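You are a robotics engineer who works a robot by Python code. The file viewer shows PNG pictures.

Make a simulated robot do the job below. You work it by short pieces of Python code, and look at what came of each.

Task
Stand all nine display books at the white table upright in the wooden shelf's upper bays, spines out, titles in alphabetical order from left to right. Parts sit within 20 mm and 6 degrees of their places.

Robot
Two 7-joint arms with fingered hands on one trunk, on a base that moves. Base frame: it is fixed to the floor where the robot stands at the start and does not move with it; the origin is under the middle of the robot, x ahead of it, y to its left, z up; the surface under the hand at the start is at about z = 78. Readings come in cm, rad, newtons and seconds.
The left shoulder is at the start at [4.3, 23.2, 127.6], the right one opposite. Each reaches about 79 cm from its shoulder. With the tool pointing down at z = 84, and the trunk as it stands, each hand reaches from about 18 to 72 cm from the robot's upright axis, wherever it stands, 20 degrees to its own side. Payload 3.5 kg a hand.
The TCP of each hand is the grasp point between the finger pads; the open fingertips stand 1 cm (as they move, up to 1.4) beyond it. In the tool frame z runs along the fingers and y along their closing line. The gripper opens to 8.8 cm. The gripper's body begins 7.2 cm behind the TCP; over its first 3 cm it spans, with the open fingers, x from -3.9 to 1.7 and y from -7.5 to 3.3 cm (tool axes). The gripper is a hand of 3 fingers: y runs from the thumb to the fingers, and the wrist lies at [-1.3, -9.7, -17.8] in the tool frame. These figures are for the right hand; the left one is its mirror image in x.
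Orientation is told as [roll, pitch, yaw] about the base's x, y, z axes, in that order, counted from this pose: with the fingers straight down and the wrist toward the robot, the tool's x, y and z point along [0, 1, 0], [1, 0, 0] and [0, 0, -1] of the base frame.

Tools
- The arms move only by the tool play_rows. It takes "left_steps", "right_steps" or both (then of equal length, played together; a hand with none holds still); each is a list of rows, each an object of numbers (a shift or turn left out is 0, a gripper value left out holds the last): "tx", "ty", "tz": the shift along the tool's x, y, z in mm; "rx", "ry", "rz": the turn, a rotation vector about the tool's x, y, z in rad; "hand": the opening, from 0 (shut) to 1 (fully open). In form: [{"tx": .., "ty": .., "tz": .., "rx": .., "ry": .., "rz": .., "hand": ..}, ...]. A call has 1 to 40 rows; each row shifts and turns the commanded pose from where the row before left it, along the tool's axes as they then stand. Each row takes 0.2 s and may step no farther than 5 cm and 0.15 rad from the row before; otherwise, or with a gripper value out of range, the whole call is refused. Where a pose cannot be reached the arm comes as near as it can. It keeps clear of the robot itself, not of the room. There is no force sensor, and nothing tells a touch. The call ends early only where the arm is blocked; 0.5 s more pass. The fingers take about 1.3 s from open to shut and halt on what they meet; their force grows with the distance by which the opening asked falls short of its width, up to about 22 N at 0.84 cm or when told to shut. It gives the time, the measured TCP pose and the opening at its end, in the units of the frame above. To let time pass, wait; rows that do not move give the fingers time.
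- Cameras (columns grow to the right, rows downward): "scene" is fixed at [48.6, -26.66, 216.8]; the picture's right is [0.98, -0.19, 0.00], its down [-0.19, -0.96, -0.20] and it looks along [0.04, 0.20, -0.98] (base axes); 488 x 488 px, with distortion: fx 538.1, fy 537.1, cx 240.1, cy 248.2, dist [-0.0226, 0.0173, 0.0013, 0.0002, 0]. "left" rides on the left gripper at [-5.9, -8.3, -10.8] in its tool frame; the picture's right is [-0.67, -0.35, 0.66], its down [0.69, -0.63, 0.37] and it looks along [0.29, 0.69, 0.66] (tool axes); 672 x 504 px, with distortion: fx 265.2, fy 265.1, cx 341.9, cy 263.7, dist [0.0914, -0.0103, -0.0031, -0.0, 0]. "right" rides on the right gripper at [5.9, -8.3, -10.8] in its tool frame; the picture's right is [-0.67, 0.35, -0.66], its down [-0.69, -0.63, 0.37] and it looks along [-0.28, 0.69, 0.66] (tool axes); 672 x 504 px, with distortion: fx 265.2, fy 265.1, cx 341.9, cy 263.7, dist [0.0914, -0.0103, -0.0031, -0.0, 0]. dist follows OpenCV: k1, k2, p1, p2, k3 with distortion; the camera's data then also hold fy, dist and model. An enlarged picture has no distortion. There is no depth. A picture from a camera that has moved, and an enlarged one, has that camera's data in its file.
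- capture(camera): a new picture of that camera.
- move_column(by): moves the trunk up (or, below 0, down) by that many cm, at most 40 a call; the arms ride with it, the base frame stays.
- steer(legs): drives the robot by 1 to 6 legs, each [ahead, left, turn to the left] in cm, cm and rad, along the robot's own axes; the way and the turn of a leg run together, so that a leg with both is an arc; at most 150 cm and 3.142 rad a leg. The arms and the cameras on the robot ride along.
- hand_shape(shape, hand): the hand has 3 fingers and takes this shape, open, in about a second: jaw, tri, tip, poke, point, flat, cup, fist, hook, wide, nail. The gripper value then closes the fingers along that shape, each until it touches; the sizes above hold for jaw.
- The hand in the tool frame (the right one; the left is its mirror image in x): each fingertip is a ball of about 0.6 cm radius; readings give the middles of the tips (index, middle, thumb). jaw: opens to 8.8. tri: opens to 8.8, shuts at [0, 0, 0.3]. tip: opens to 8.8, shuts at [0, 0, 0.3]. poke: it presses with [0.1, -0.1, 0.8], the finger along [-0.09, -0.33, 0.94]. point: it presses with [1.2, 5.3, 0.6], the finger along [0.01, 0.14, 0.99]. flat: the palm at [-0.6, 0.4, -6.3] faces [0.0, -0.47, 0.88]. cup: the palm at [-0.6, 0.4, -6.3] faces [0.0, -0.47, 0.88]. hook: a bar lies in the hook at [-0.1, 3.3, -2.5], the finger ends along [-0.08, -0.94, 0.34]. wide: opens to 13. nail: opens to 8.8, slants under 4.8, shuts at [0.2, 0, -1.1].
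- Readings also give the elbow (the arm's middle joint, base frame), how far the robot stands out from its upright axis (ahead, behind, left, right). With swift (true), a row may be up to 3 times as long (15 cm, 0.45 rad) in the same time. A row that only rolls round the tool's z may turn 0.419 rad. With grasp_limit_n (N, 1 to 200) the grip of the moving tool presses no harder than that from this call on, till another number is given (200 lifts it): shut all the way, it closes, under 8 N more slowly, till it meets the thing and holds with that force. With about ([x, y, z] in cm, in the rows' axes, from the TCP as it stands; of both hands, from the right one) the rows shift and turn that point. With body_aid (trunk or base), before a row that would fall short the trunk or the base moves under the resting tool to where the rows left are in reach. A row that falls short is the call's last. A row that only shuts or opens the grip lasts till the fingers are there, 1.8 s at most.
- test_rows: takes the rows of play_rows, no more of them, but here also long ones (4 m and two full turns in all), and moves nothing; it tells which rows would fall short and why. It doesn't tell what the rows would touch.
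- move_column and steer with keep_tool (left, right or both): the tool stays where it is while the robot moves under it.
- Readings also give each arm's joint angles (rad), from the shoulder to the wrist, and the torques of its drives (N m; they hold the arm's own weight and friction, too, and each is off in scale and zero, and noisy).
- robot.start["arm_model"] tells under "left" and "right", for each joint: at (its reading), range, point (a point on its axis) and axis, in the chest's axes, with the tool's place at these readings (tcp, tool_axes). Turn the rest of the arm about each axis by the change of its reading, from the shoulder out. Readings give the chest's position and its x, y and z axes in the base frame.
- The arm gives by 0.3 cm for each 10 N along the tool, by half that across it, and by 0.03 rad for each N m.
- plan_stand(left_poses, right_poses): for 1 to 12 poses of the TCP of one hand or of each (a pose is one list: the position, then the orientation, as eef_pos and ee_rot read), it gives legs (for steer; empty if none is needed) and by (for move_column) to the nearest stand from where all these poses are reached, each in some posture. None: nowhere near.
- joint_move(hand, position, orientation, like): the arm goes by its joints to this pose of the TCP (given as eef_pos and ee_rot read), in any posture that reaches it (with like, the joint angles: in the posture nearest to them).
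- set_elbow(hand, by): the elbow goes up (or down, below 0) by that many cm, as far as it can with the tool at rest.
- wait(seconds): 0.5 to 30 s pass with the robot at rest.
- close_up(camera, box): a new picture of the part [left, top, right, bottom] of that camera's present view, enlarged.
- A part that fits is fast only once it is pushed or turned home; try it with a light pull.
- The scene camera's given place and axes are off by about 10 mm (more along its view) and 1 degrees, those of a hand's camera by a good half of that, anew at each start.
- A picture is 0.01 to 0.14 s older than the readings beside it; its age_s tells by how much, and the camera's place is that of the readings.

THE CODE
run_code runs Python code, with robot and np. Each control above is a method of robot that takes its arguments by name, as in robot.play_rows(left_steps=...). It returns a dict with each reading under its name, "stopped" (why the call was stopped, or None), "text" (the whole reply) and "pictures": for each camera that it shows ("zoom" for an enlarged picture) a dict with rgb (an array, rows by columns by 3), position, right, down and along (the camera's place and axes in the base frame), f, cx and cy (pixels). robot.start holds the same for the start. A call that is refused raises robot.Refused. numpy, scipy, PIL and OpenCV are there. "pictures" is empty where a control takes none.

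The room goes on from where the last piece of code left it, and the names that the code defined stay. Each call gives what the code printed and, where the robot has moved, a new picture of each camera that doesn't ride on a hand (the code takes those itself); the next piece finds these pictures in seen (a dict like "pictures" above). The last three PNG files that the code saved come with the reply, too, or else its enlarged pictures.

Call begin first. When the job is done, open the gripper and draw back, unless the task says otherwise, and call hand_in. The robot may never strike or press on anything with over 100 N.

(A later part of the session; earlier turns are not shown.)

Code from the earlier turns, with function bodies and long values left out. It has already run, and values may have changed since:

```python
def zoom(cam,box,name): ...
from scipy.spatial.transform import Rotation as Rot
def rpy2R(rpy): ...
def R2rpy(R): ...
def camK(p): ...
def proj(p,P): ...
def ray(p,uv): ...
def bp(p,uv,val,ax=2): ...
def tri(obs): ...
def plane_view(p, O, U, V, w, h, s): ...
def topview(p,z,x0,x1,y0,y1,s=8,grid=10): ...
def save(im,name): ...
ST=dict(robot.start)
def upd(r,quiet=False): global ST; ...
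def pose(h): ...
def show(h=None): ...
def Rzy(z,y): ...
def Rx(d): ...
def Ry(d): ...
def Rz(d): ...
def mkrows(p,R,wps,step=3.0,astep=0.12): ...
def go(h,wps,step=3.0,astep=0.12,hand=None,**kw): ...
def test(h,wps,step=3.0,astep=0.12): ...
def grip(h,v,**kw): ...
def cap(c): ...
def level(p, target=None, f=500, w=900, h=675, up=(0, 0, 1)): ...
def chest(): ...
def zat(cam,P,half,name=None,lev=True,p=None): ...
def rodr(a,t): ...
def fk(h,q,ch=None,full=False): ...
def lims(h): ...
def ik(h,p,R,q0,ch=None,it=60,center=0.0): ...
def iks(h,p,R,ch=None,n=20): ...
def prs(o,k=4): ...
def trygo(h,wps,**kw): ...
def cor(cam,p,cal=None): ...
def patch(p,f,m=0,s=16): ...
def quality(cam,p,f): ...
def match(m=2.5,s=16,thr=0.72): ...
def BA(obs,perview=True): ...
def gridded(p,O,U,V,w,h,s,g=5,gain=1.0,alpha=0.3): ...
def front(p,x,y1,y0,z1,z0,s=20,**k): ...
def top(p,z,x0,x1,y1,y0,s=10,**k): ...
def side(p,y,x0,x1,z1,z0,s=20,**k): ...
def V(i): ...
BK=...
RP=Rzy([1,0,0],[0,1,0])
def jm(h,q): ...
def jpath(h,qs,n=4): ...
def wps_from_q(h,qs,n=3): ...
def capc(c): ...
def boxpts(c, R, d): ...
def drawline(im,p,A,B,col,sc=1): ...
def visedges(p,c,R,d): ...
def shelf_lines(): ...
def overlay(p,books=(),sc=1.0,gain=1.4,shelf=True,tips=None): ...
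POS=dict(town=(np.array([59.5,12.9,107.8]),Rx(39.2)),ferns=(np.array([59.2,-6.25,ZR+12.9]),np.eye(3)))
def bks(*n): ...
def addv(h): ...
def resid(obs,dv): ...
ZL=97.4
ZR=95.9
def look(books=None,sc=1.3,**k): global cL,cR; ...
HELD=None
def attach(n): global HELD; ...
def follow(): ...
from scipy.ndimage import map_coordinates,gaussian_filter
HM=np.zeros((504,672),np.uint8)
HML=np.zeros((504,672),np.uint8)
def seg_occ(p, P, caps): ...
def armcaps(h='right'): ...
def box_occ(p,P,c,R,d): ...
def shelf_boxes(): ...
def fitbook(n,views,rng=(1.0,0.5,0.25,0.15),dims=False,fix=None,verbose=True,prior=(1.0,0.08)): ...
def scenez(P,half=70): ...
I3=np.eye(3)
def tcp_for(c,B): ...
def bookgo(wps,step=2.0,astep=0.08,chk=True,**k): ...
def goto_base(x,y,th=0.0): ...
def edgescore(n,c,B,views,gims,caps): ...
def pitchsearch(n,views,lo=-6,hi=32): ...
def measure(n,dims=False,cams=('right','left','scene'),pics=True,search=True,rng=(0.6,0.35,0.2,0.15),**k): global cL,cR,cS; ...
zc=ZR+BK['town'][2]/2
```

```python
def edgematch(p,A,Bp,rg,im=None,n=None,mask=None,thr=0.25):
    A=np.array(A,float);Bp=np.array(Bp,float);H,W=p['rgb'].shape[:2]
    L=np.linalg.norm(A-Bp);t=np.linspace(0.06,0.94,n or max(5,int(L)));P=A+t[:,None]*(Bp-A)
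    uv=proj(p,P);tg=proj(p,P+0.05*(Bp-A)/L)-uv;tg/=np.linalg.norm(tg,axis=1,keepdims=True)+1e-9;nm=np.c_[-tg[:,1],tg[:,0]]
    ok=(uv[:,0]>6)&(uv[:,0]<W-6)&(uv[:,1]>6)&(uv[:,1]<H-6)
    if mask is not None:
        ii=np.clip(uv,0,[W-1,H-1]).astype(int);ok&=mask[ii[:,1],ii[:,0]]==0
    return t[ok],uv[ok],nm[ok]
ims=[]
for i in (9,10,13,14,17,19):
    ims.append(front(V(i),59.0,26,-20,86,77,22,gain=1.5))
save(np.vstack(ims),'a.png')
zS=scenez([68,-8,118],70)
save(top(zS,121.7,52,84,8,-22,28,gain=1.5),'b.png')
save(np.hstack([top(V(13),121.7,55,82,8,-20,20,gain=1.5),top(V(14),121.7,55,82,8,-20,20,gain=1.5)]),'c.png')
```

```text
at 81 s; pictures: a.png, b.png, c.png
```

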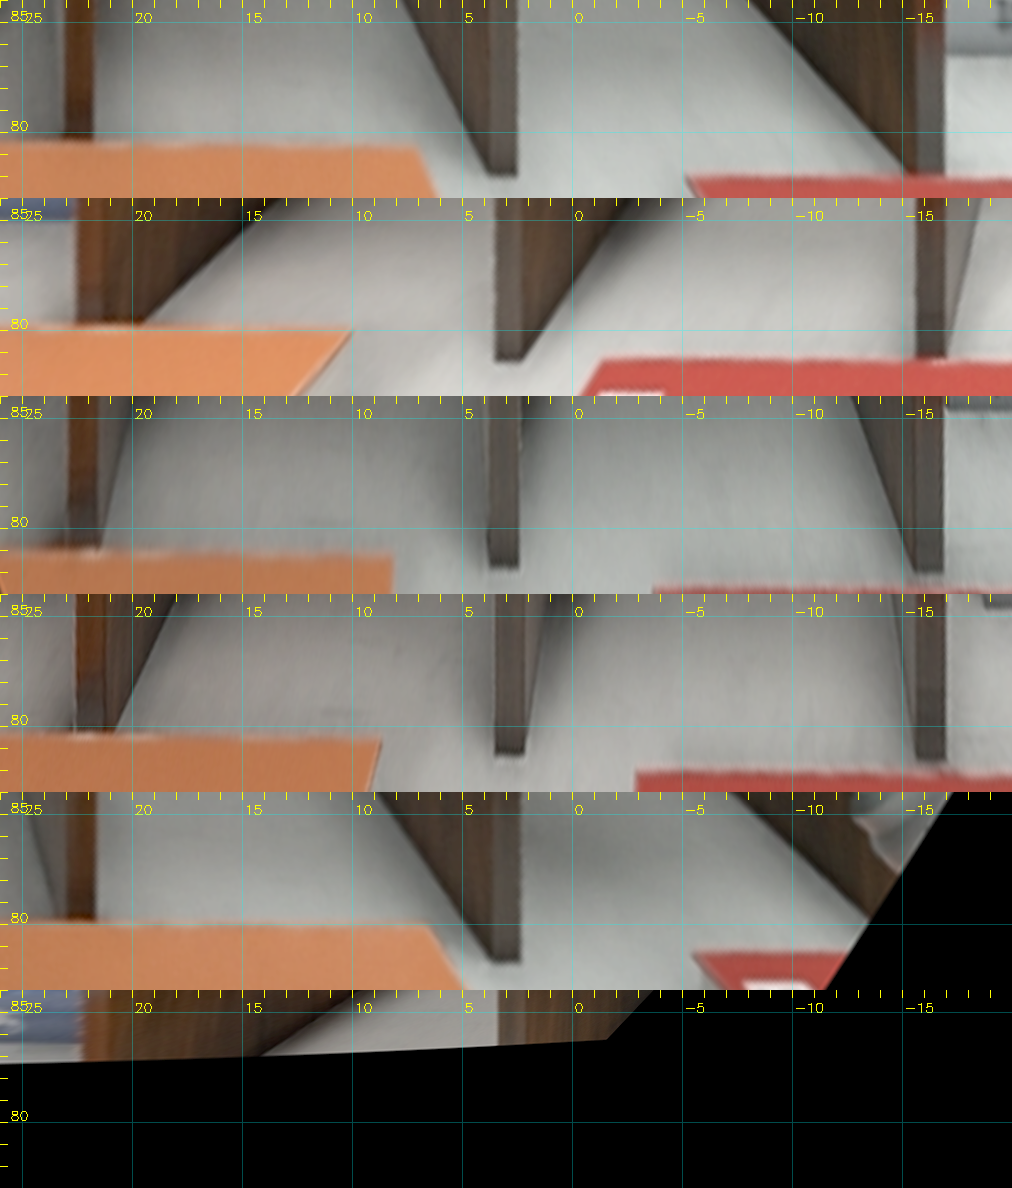

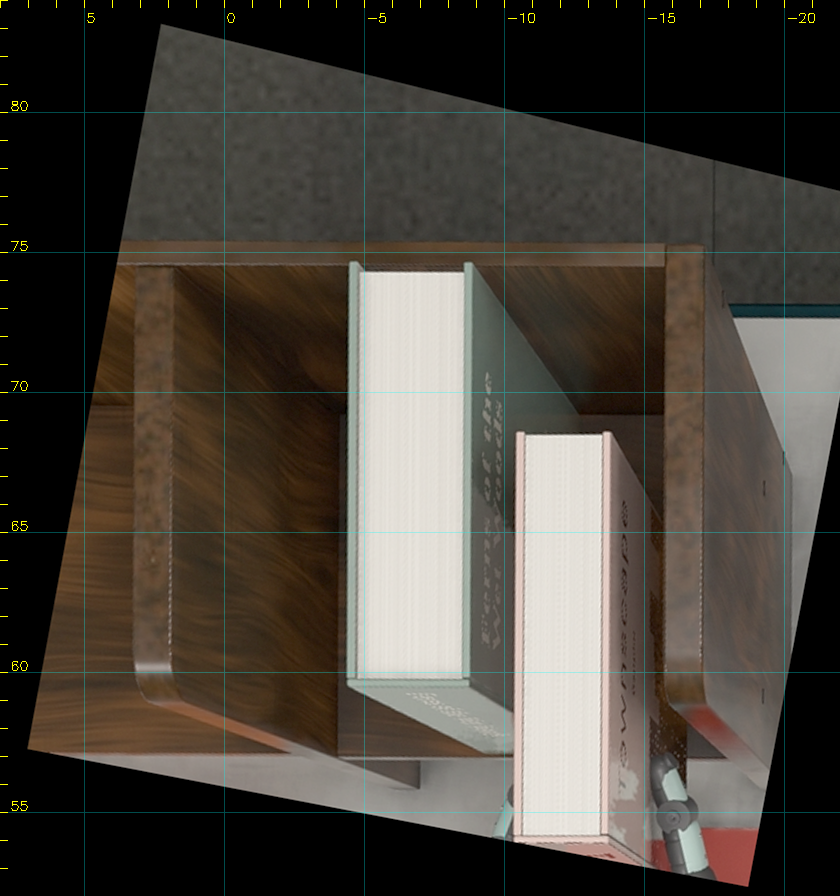

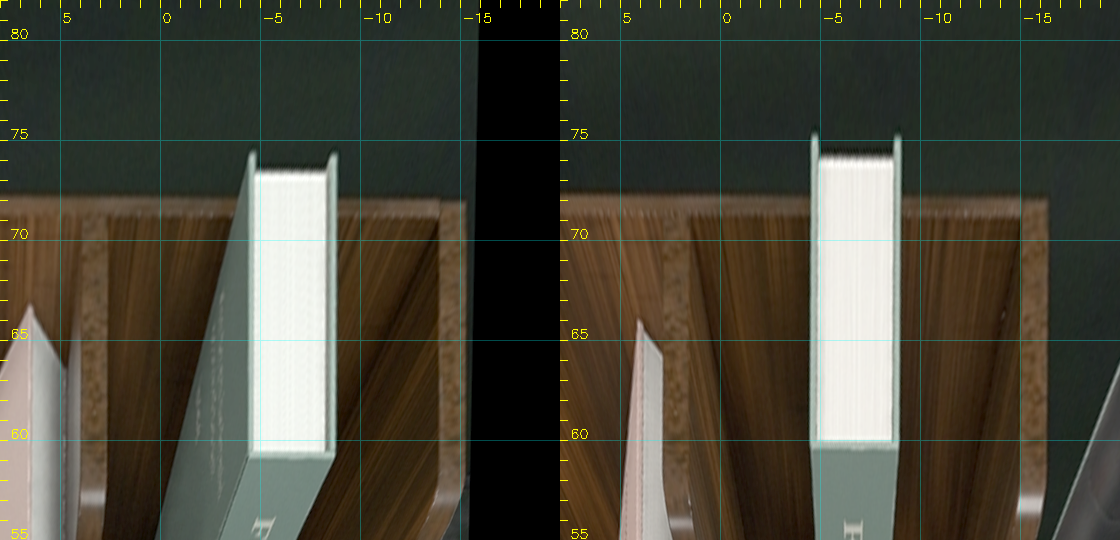

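```python
XS=59.3;XB=74.9;YW=[22.8,21.42,3.68,2.3,-15.6,-16.98]
BK['ferns']=[15.1,4.35,25.75];POS['ferns']=(np.array([59.55,-6.62,ZR+12.87]),I3)
def shelf_boxes():
    I=np.eye(3);B=[(np.array([XS,(YW[i]+YW[i+1])/2,99.3]),I,[16.4,1.38,42.1]) for i in (0,2,4)]
    B+=[(np.array([XS,(YW[1]+YW[2])/2,ZL-0.72]),I,[16,17.7,1.44]),(np.array([XS,(YW[3]+YW[4])/2,ZR-0.72]),I,[16,17.9,1.44])]
    return B
def snap():
    # put the held book's mid-plane on the pinch plane
    global HELD
    n,c,B=HELD;ft=np.array(ST['right_fingertips']);a=np.arctan2(B[0,0],B[2,0])
    c=c.copy();c[1]=(ft[:2,1].mean()+ft[2,1])/2-0.08
    HELD=(n,c,np.array([[np.sin(a),0,np.cos(a)],[0,1,0],[-np.cos(a),0,np.sin(a)]]).T)
    HELD=(n,c,np.stack([[np.sin(a),0,np.cos(a)],[0,1,0],[-np.cos(a),0,np.sin(a)]],1));follow()
print(HELD[2].round(3));snap();print(HELD[2].round(3))
PRI=(np.array([1,0.05,1]),np.array([0.002,0.1,0.002]))
measure('town',search=False,prior=PRI,rng=(0.35,0.2,0.12),pics=False)
bookgo([([54.1,-13.55,zc+1.0],I3,0.6)],astep=0.03)
measure('town',prior=PRI,rng=(0.35,0.2,0.12));show('right')
print(boxpts(*POS['town'],BK['town']).round(2))
def stop(z=121,y1=8,y0=-22,name='c.png',s=26):
    global zS
    zS=scenez([65,(y1+y0)/2,z],max(75,(y1-y0)*3.1));save(top(zS,z,48,78,y1,y0,s,gain=1.5),name)
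stop(120.7)
```

```text
[[ 0.248  0.008 -0.969]
 [ 0.014  1.     0.012]
 [ 0.969 -0.016  0.248]]
[[ 0.248  0.    -0.969]
 [ 0.     1.     0.   ]
 [ 0.969  0.     0.248]]
town c [ 53.31 -12.43 110.21] rpy deg [0.05 2.12 1.19] d [14.82  3.42 24.07] shift [ 0.   -0.2  -0.01] [-0.5 -0.   0.6] n [74, 122, 103] inl 0.94
 in hand: spine centre [-0.73 -0.43 -3.59] pitch 14.3
pitch search [(482, 1.0), (472, 2.0), (461, 1.0), (459, 0.0), (456, 2.0)]
town c [ 54.01 -13.67 109.01] rpy deg [0.94 0.48 0.26] d [14.82  3.42 24.07] shift [-0.13 -0.14  0.17] [ 0.8 -0.3  0.3] n [60, 109, 89] inl 0.91
 in hand: spine centre [-0.74 -0.58 -3.72] pitch 15.1
right p [ 57.8  -13.13 109.23] z [ 0.968 -0.012  0.251] y [0.01  1.    0.011] gap 2.4 jaw q [ 1.22  0.97 -1.19  1.72 -0.84 -0.56  0.77] elb [21.61, -44.64, 110.49]
base [-8.52, -2.62, -0.005] chest [-7.08, -2.69, 115.36] trunk [-23.1, 22.3] t 82.0
[[ 53.91 -15.18  96.95]
 [ 54.12 -15.57 121.02]
 [ 53.9  -11.76  97.  ]
 [ 54.1  -12.16 121.07]
 [ 68.74 -15.11  96.82]
 [ 68.94 -15.5  120.89]
 [ 68.72 -11.7   96.88]
 [ 68.92 -12.09 120.95]]
at 82 s; pictures: scene, a.png, b.png, c.png
```

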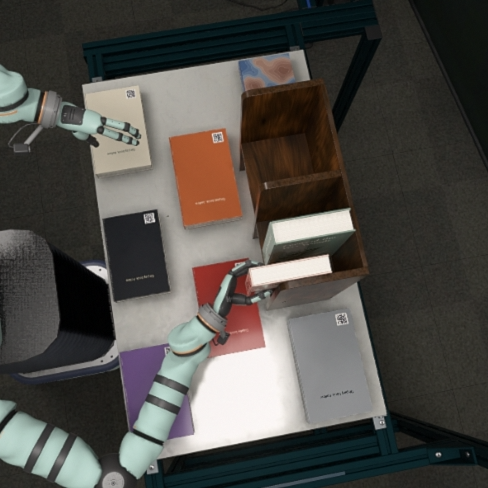

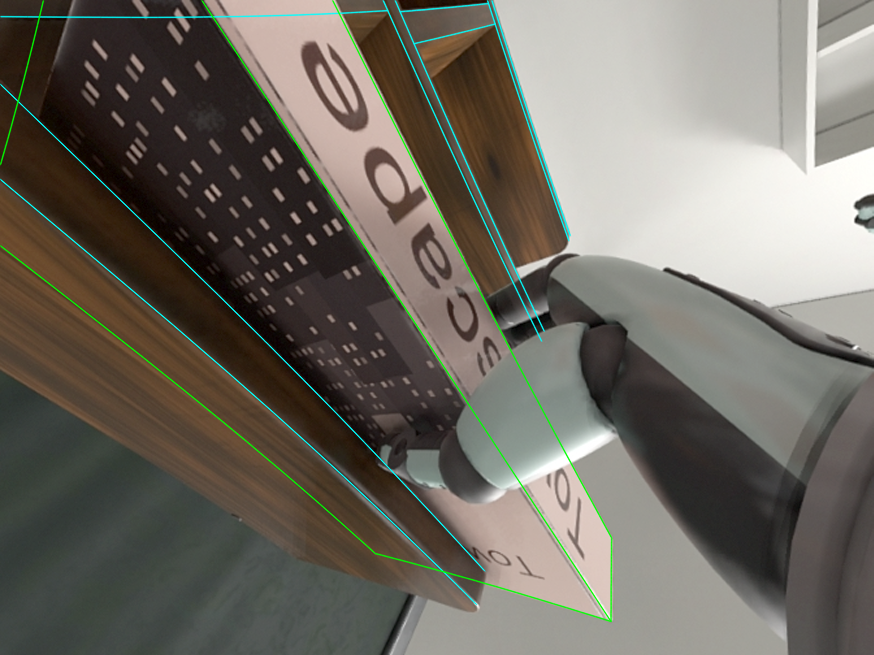

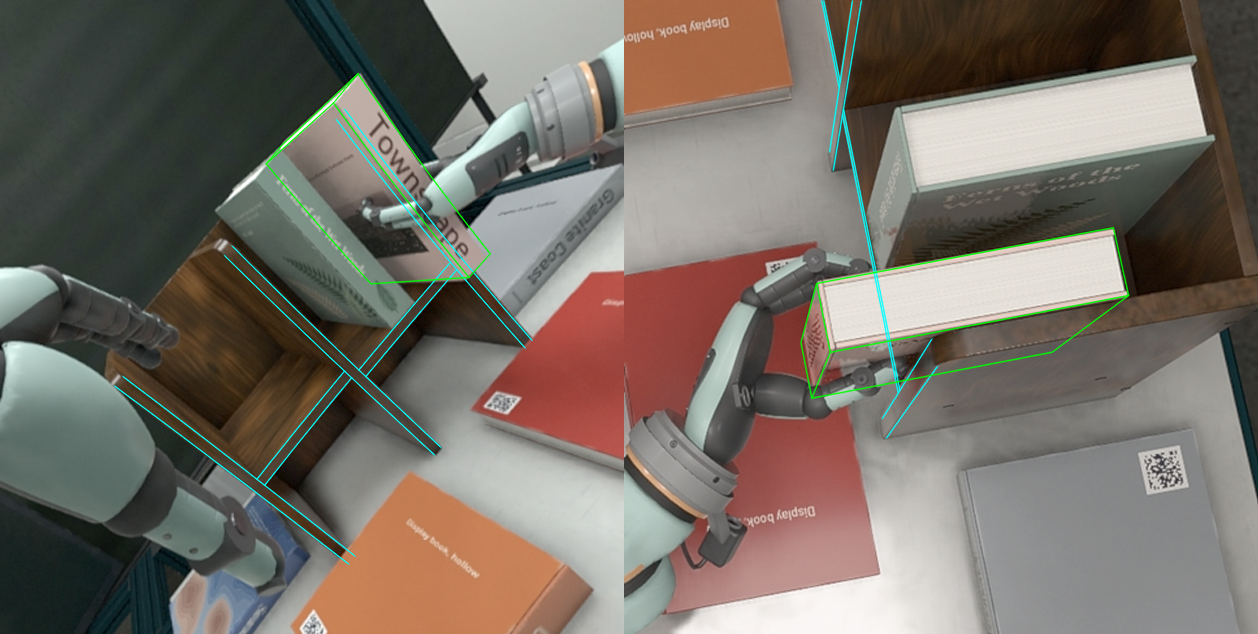

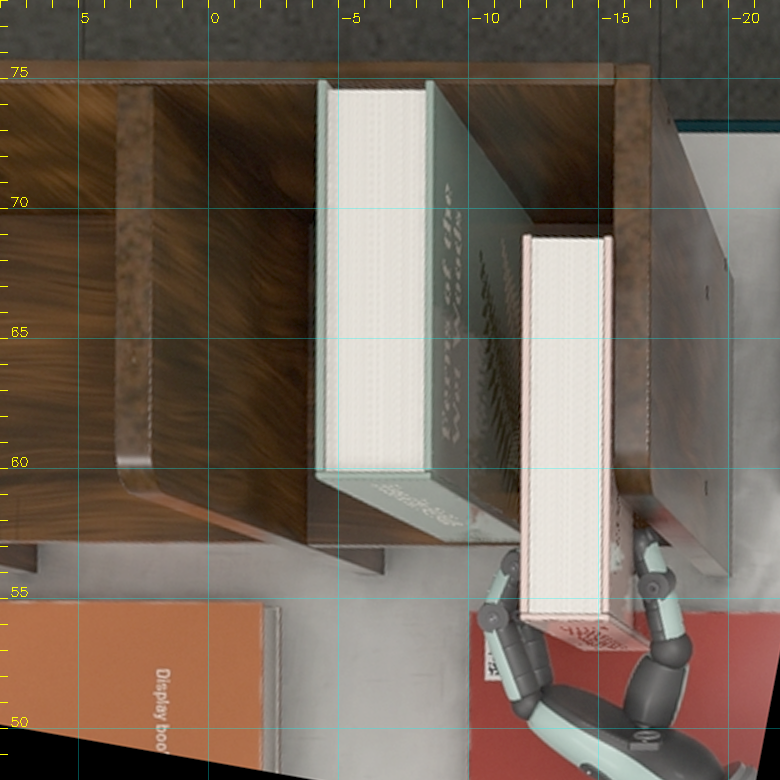

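```python
bookgo([([54.0,-13.65,zc-0.05],I3,0.3)],astep=0.02)
measure('town',prior=PRI,rng=(0.3,0.2,0.12),search=False,pics=False);show('right')
def release(t,extra=2.4):
    global HELD
    v0=max(0,(t-1.0)/8.8);v1=(t+extra)/8.8
    upd(robot.play_rows(right_steps=[{'hand':float(v)} for v in np.linspace(v0,v1,5)]));HELD=None
release(3.4)
print(ST['right_finger_gap'],ST['right_fingertips'])
measure('town',rng=(0.4,0.2,0.12))
stop(120.0)
```

```text
town c [ 54.07 -13.57 108.04] rpy deg [0.93 0.2  0.39] d [14.82  3.42 24.07] shift [ 0.06  0.01 -0.09] [0.7 0.1 0.1] n [62, 109, 89] inl 0.98
 in hand: spine centre [-0.64 -0.57 -3.69] pitch 15.1
right p [ 57.8  -13.04 108.36] z [ 0.966 -0.009  0.257] y [ 0.01   1.    -0.001] gap 2.4 jaw q [ 1.2   0.96 -1.18  1.71 -0.88 -0.56  0.78] elb [21.96, -44.95, 109.91]
base [-8.52, -2.62, -0.005] chest [-7.1, -2.68, 115.37] trunk [-23.1, 22.3] t 83.1
5.73 [[0.47, 3.51, 0.29], [-0.85, 3.54, 0.45], [-0.03, -3.65, 0.36]]
town c [ 54.1  -13.38 108.  ] rpy deg [ 0.44 -0.05  1.16] d [14.82  3.42 24.07] shift [ 0.04  0.19 -0.04] [-0.5 -0.3  0.8] n [60, 111, 90] inl 0.98
at 85 s; pictures: scene, a.png, b.png, c.png
```

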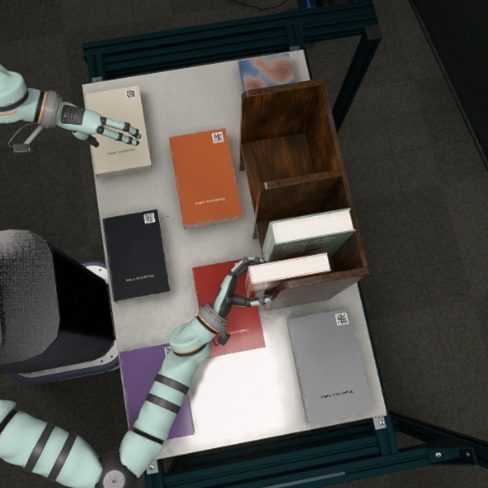

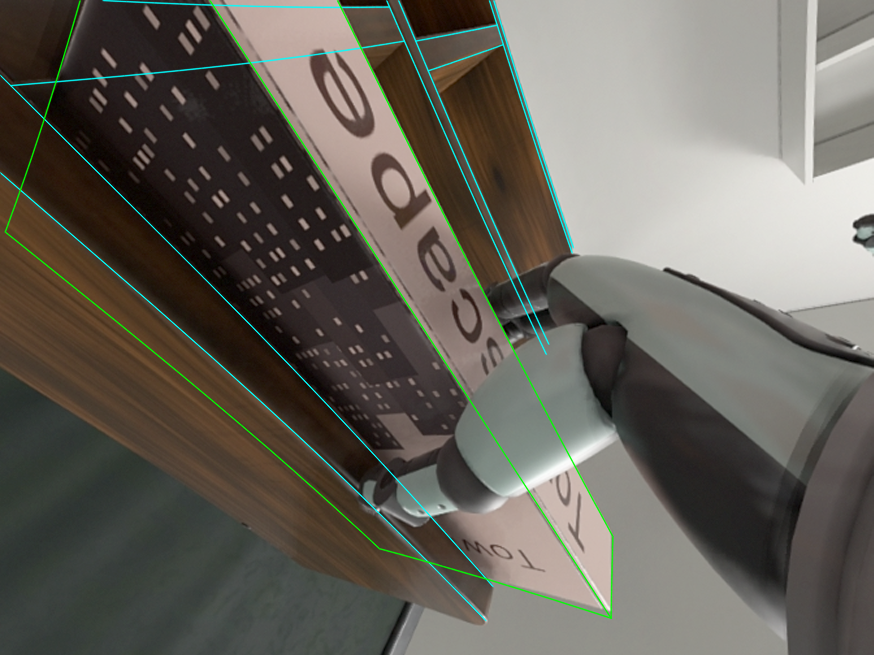

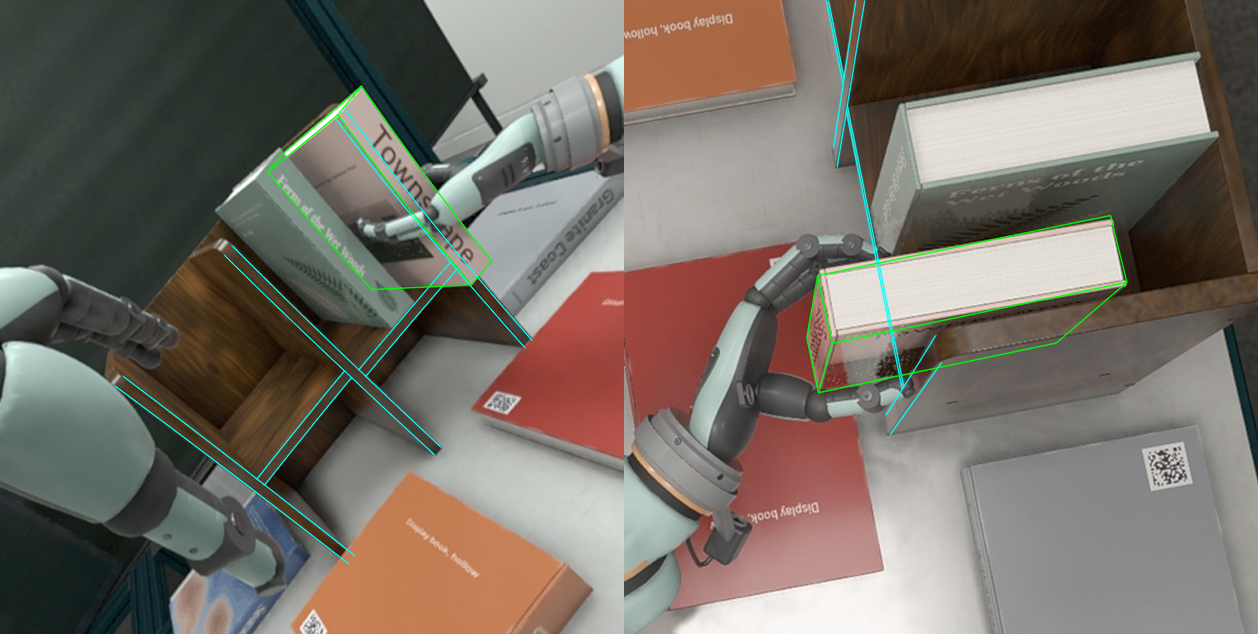

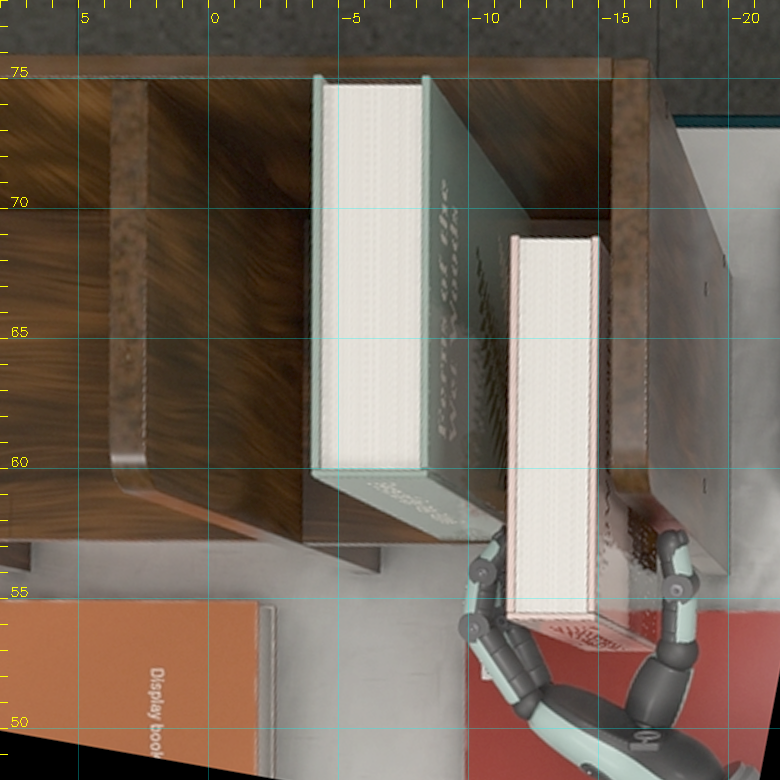

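```python
p,R=pose('right')
go('right',[(p+[-6.5,0,0],R)],step=1.5)
POS['town']=(np.array([54.15,-13.32,zc]),I3)
RPU=Ry(10)@RP
go('right',[([51,-13.3,ZR+5],RPU)],step=2.5,hand=0.0)
grip('right',0.0);print(ST['right_fingertips'])
go('right',[([52.5,-13.3,ZR+5],RPU,1.0),([57.9,-13.3,ZR+5],RPU,0.6)])
show('right')
measure('town',rng=(0.4,0.2,0.12),pics=False) if False else None
POS['town']=(np.array([58.85,-13.32,zc]),I3)
look(bks('town'));stop(120.0)
```

```text
[[0.64, 0.03, 0.25], [-0.92, 0.05, 0.25], [-0.05, -0.29, 0.24]]
right p [ 57.9  -13.32 100.86] z [ 0.985  0.001 -0.175] y [-0.     1.     0.002] gap 0.0 jaw q [ 1.31  0.99 -1.34  1.69 -0.3  -0.39  0.53] elb [22.41, -44.9, 112.56]
base [-8.52, -2.62, -0.005] chest [-7.21, -2.72, 115.61] trunk [-23.1, 22.3] t 92.1
at 92 s; pictures: scene, a.png, b.png, c.png
```

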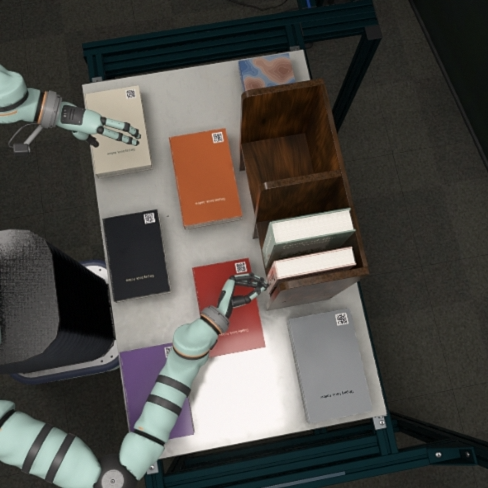

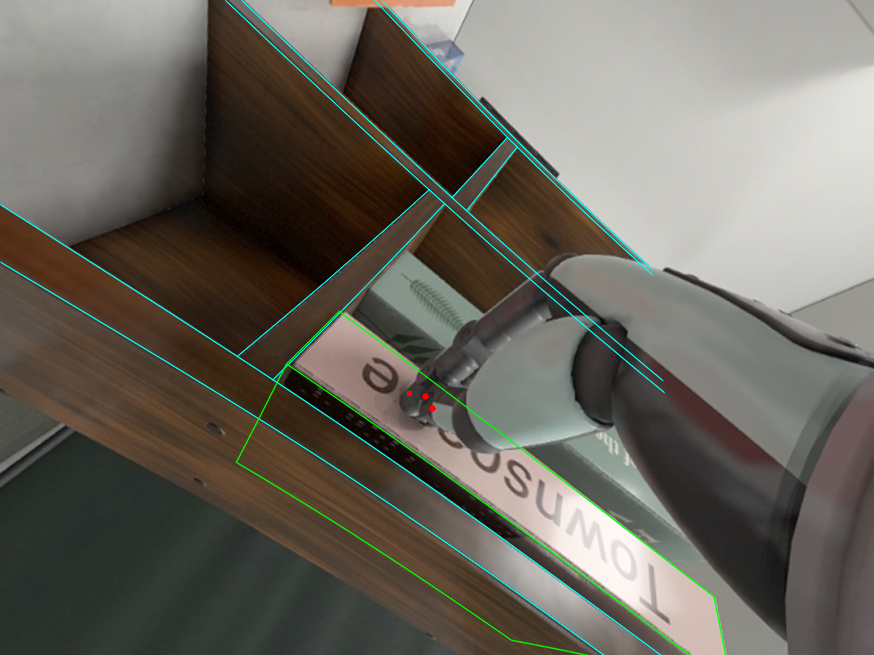

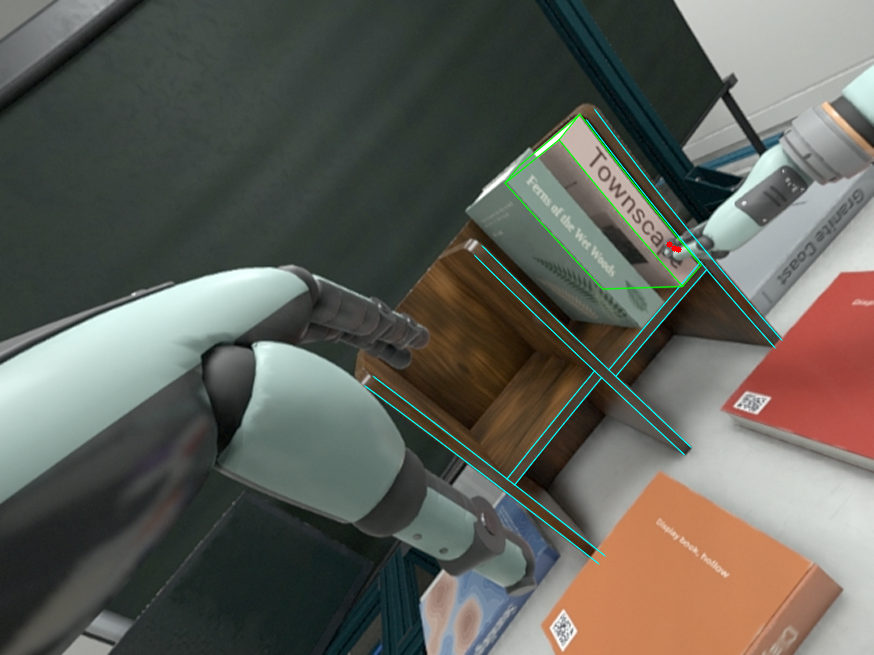

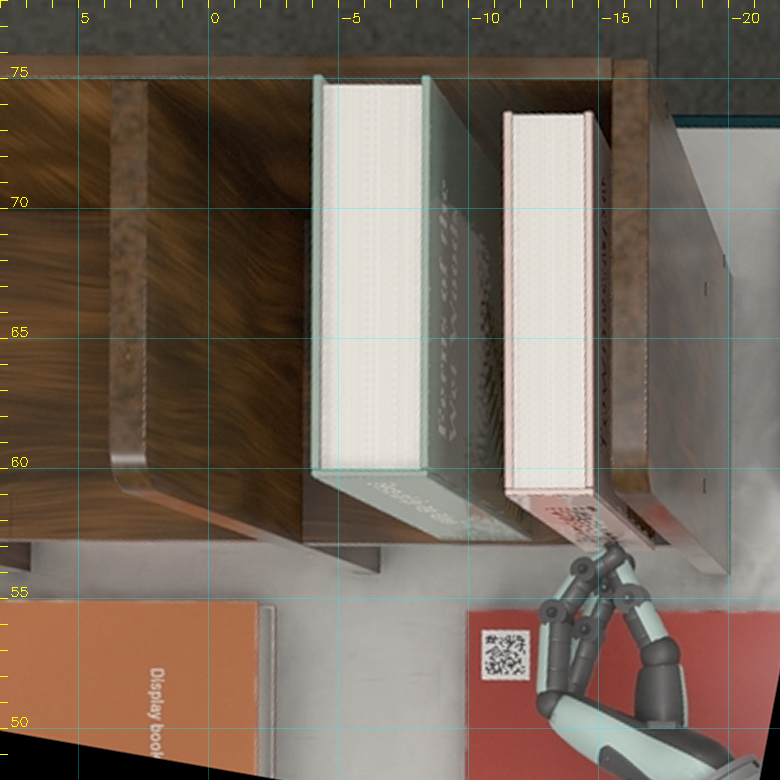

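```python
go('right',[([58.6,-13.3,ZR+5],RPU,0.35),([52,-13.3,ZR+5],RPU,2.5)])
POS['town']=(np.array([59.7,-13.17,zc]),I3)
goto_base(-8,5)
go('right',[([54,-6.5,111],RP)],step=2.5,hand=5.4/8.8)
go('right',[([57.5,-6.4,111],RP)],step=1.5)
print(ST['right_finger_gap'],ST['right_fingertips']);show()
look(bks());stop(111.0)
```

```text
5.45 [[0.53, 3.31, 0.31], [-0.89, 3.27, 0.27], [0.04, -3.33, 0.22]]
left p [ 33.94  24.68 119.97] z [ 0.445 -0.146 -0.884] y [ 0.842 -0.267  0.468] gap 8.76 jaw q [ 0.38  2.19  0.28  2.43 -2.01  0.75 -2.12] elb [-1.05, 52.52, 133.36]
right p [ 57.47  -6.32 110.92] z [ 1.     0.    -0.001] y [-0.     1.    -0.004] gap 5.45 jaw q [ 1.43  1.12 -1.32  1.83 -0.26 -0.46  0.51] elb [21.94, -38.6, 117.01]
base [-7.6, 4.93, 0.004] chest [-6.46, 4.74, 115.4] trunk [-23.2, 22.3] t 97.7
at 98 s; pictures: scene, a.png, b.png, c.png
```

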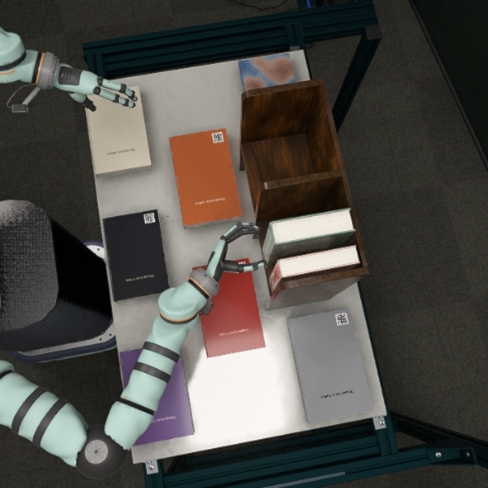

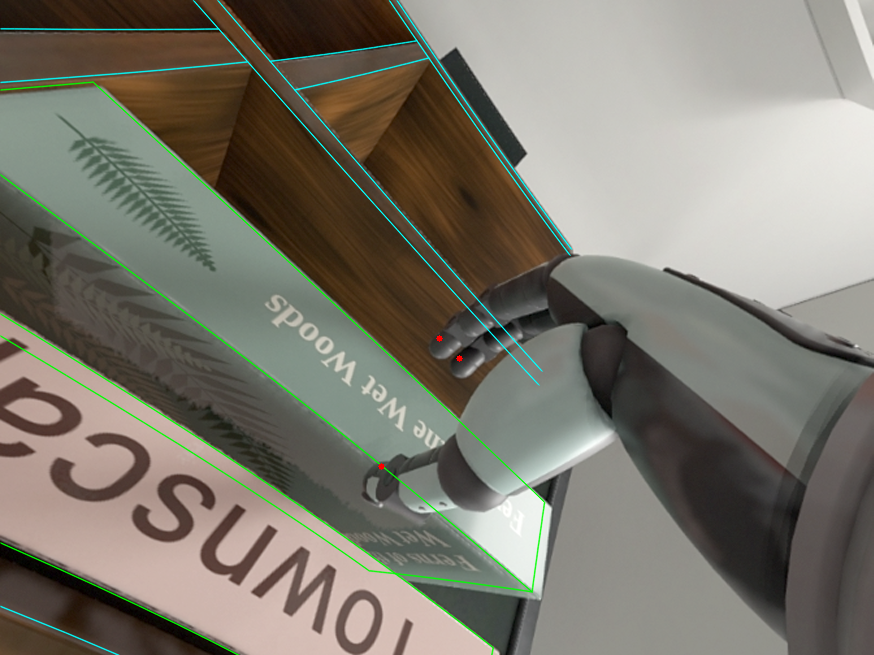

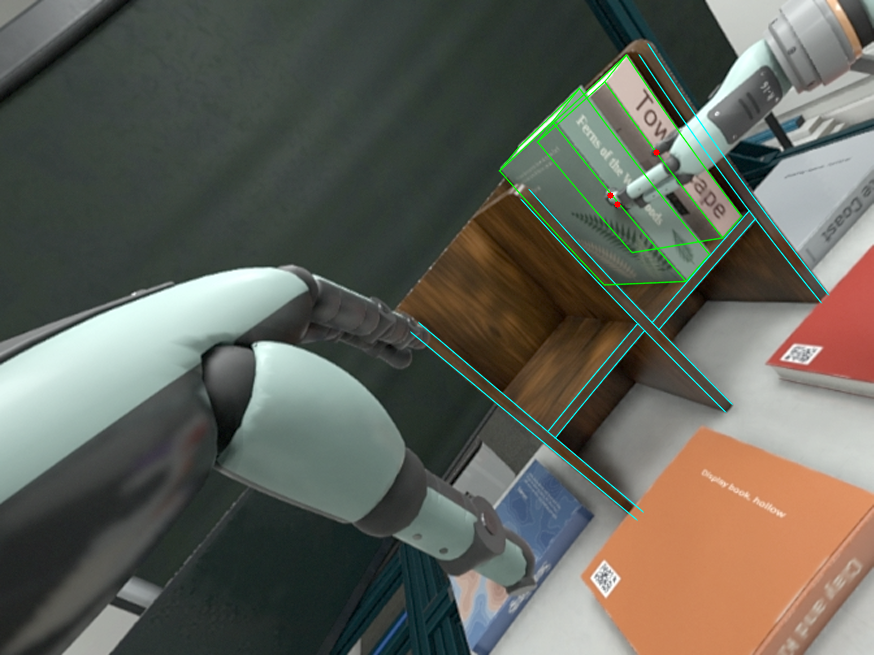

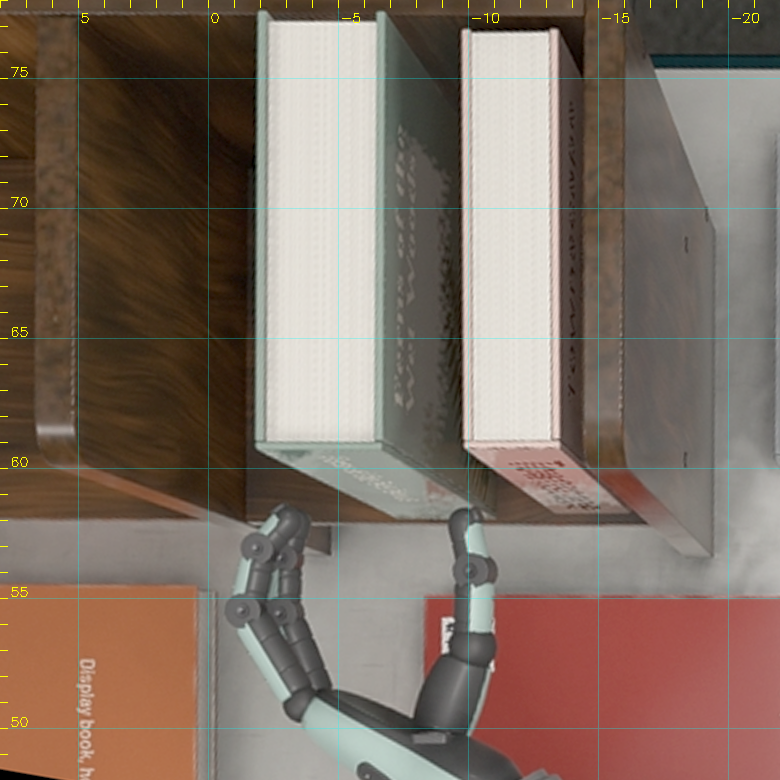

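```python
go('right',[([58,-6.45,113.5],RP,1.5),([63.75,-6.45,113.5],RP,0.8)])
show('right')
grip('right',0.0);print(ST['right_finger_gap'],ST['right_fingertips'])
attach('ferns')
p,R=pose('right')
go('right',[(p+[-0.6,0,1.5],R,0.5)])
PRI=(np.array([1,0.05,1]),np.array([0.002,0.1,0.002]))
measure('ferns',prior=PRI,rng=(0.4,0.25,0.15));print(ST['right_finger_gap'],ST['right_fingertips'])
print(boxpts(*POS['ferns'],BK['ferns']).round(2))
```

```text
right p [ 63.68  -6.45 113.43] z [ 1.     0.    -0.001] y [-0.     1.    -0.004] gap 5.45 jaw q [ 1.5   1.   -1.29  1.53 -0.29 -0.24  0.45] elb [24.5, -35.51, 117.26]
base [-7.6, 4.94, 0.004] chest [-6.44, 4.75, 115.4] trunk [-23.2, 22.3] t 100.2
3.88 [[0.54, 2.46, 0.29], [-0.92, 2.46, 0.3], [-0.06, -2.66, 0.22]]
pitch search [(512, 7.0), (497, 8.0), (481, 6.0), (468, 8.0), (463, 6.0)]
ferns c [ 58.28  -6.81 111.01] rpy deg [ 0.48  6.84 -0.01] d [15.1   4.35 25.75] shift [-0.13 -0.04  0.16] [ 0.4 -0.3 -0.2] n [50, 120, 101] inl 0.96
 in hand: spine centre [ 3.97 -0.21 -4.81] pitch 6.6
3.44 [[0.49, 2.39, 0.31], [-0.89, 2.4, 0.24], [0.04, -2.69, 0.26]]
[[ 56.74  -8.88  98.21]
 [ 59.81  -9.1  123.77]
 [ 56.75  -4.53  98.24]
 [ 59.82  -4.75 123.81]
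 [ 71.74  -8.88  96.41]
 [ 74.81  -9.1  121.97]
 [ 71.74  -4.53  96.44]
 [ 74.81  -4.75 122.01]]
at 103 s; pictures: scene, a.png, b.png
```

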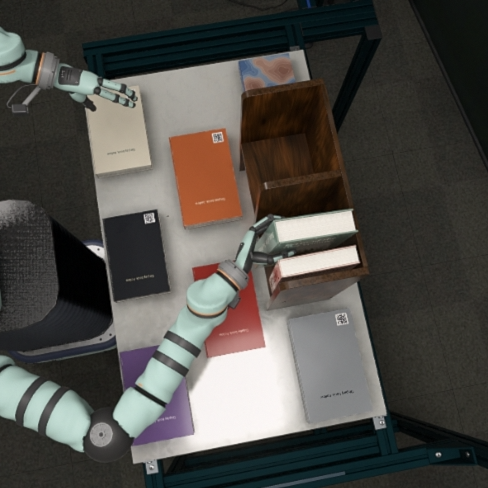

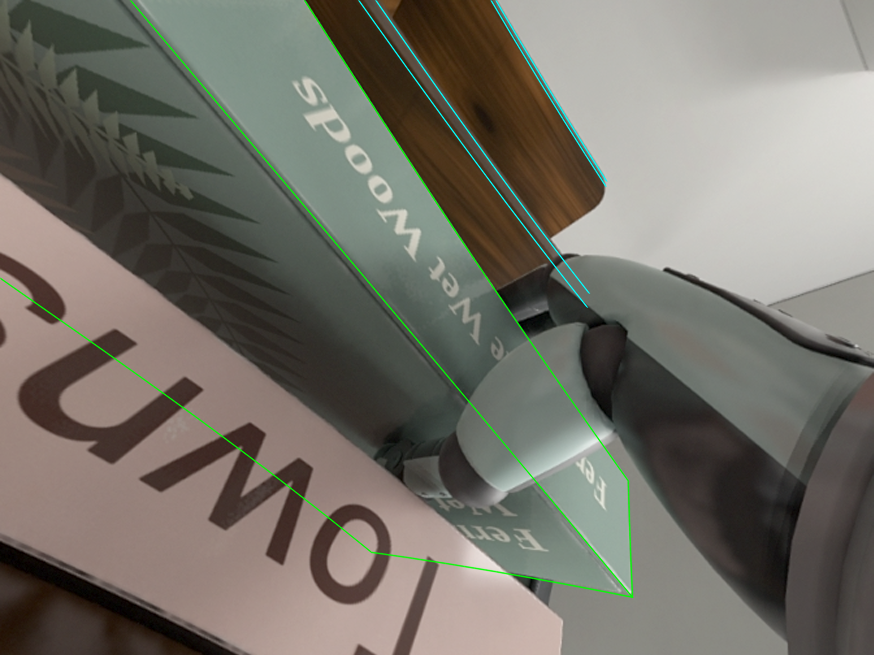

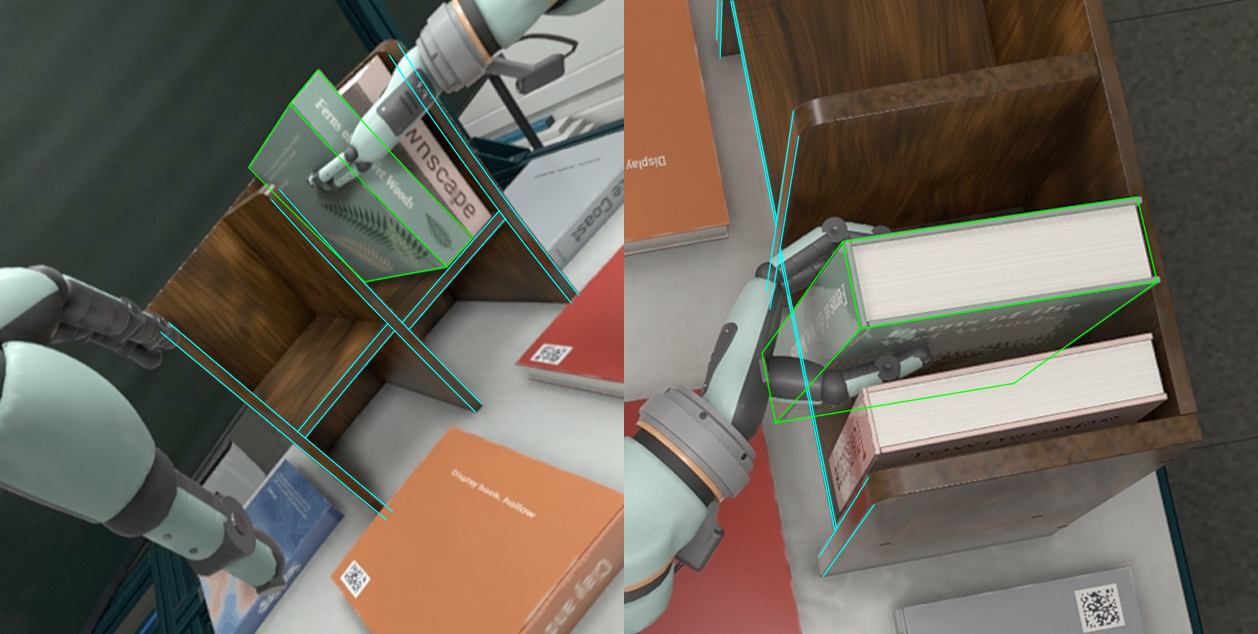

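```python
p,R=pose('right')
go('right',[(p+[-4,0.4,1.2],R,0.6)])
measure('ferns',prior=PRI,rng=(0.4,0.25,0.15));print(ST['right_finger_gap'],ST['right_fingertips'])
print(boxpts(*POS['ferns'],BK['ferns']).round(2))
upd(robot.wait(seconds=3))
measure('ferns',prior=PRI,rng=(0.4,0.25,0.15));print(ST['right_joint torques'])
```

```text
pitch search [(585, 1.0), (564, 0.0), (559, 1.0), (544, 0.0), (544, 2.0)]
ferns c [ 54.2   -6.39 112.28] rpy deg [ 0.49  7.54 -0.04] d [15.1   4.35 25.75] shift [-0.04 -0.12 -0.03] [ 0.  -0.3 -0. ] n [91, 147, 120] inl 0.99
 in hand: spine centre [ 3.92 -0.33 -4.92] pitch 7.3
3.4 [[0.49, 2.39, 0.31], [-0.89, 2.4, 0.24], [0.04, -2.69, 0.26]]
[[ 52.51  -8.45  99.5 ]
 [ 55.89  -8.68 125.02]
 [ 52.52  -4.1   99.53]
 [ 55.89  -4.33 125.06]
 [ 67.48  -8.46  97.52]
 [ 70.86  -8.68 123.04]
 [ 67.49  -4.11  97.55]
 [ 70.86  -4.33 123.08]]
pitch search [(564, 0.0), (555, 0.0), (551, -1.0), (551, -1.0), (529, 1.0)]
ferns c [ 54.22  -6.43 112.27] rpy deg [-0.38  7.43 -0.28] d [15.1   4.35 25.75] shift [ 0.   -0.06  0.02] [-0.9 -0.1 -0.1] n [94, 148, 119] inl 0.96
 in hand: spine centre [ 3.9  -0.39 -4.92] pitch 7.2
[17.11, 3.28, 10.88, -0.73, -0.65, -0.49, -0.24]
at 108 s; pictures: scene, a.png, b.png
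```

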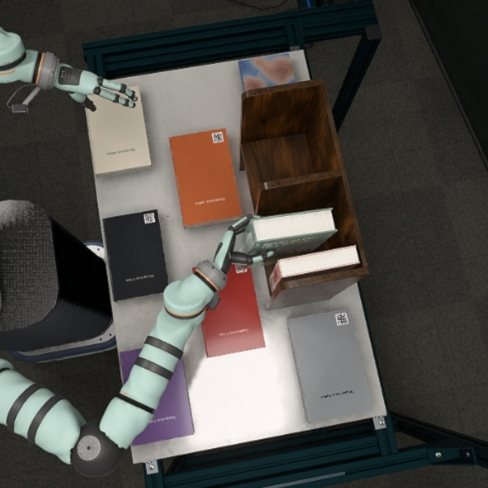

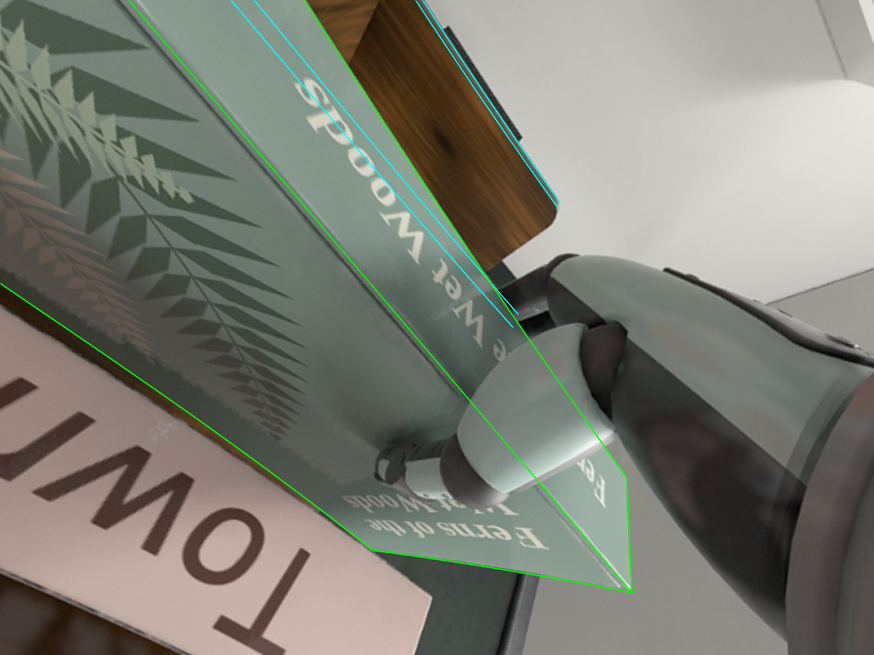

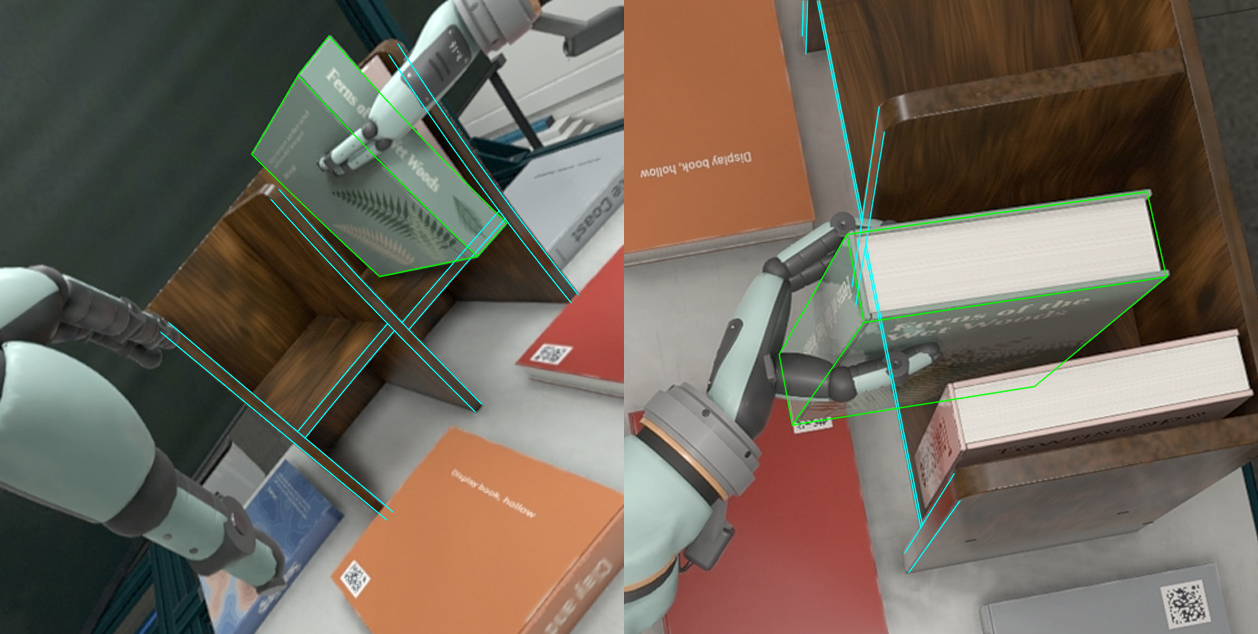

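```python
snap();zf=ZL+BK['ferns'][2]/2
bookgo([([50,-6.2,112.6],Ry(4),1.2),([41.8,-6.2,112.6],I3,1.5),([41.8,11.0,zf+2.2],I3,1.8)],astep=0.04)
measure('ferns',prior=PRI,rng=(0.4,0.25,0.15),pics=False);snap()
bookgo([([41.8,11.0,zf+2.0],I3,1.0),([57.5,11.0,zf+1.5],I3,1.2)],astep=0.04)
measure('ferns',prior=PRI,rng=(0.4,0.25,0.15));show('right')
print(boxpts(*POS['ferns'],BK['ferns']).round(2))
stop(zf+1.5+12.87,y1=26,y0=-2)
```

```text
pitch search [(555, 6.0), (514, 7.0), (505, 5.0), (489, 6.0), (489, 5.0)]
ferns c [ 41.61  10.88 113.12] rpy deg [-0.16  5.66 -0.07] d [15.1   4.35 25.75] shift [-0.03 -0.1   0.14] [-0.4 -0.1 -0.2] n [88, 139, 156] inl 0.9
 in hand: spine centre [ 3.26 -0.33 -5.07] pitch 13.1
pitch search [(612, 4.0), (599, 4.0), (594, 3.0), (593, 1.0), (592, 1.0)]
ferns c [ 57.27  10.91 112.01] rpy deg [ 0.4   2.85 -0.19] d [15.1   4.35 25.75] shift [ 0.08 -0.08 -0.15] [ 0.6 -1.4  0.1] n [81, 135, 119] inl 0.98
 in hand: spine centre [ 3.06 -0.34 -5.24] pitch 15.6
right p [ 61.71  11.24 116.15] z [ 0.975 -0.004  0.221] y [ 0.005  1.    -0.003] gap 3.3 jaw q [ 1.66  0.59 -1.41  1.4  -0.34 -0.67  0.59] elb [29.24, -23.58, 117.39]
base [-7.6, 4.93, 0.004] chest [-6.61, 4.87, 115.42] trunk [-23.2, 22.3] t 117.0
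[[ 56.63   8.82  99.13]
 [ 57.9    8.64 124.85]
 [ 56.64  13.17  99.16]
 [ 57.92  12.99 124.88]
 [ 71.71   8.77  98.38]
 [ 72.99   8.59 124.1 ]
 [ 71.72  13.12  98.41]
 [ 73.    12.94 124.13]]
at 117 s; pictures: scene, a.png, b.png, c.png
```

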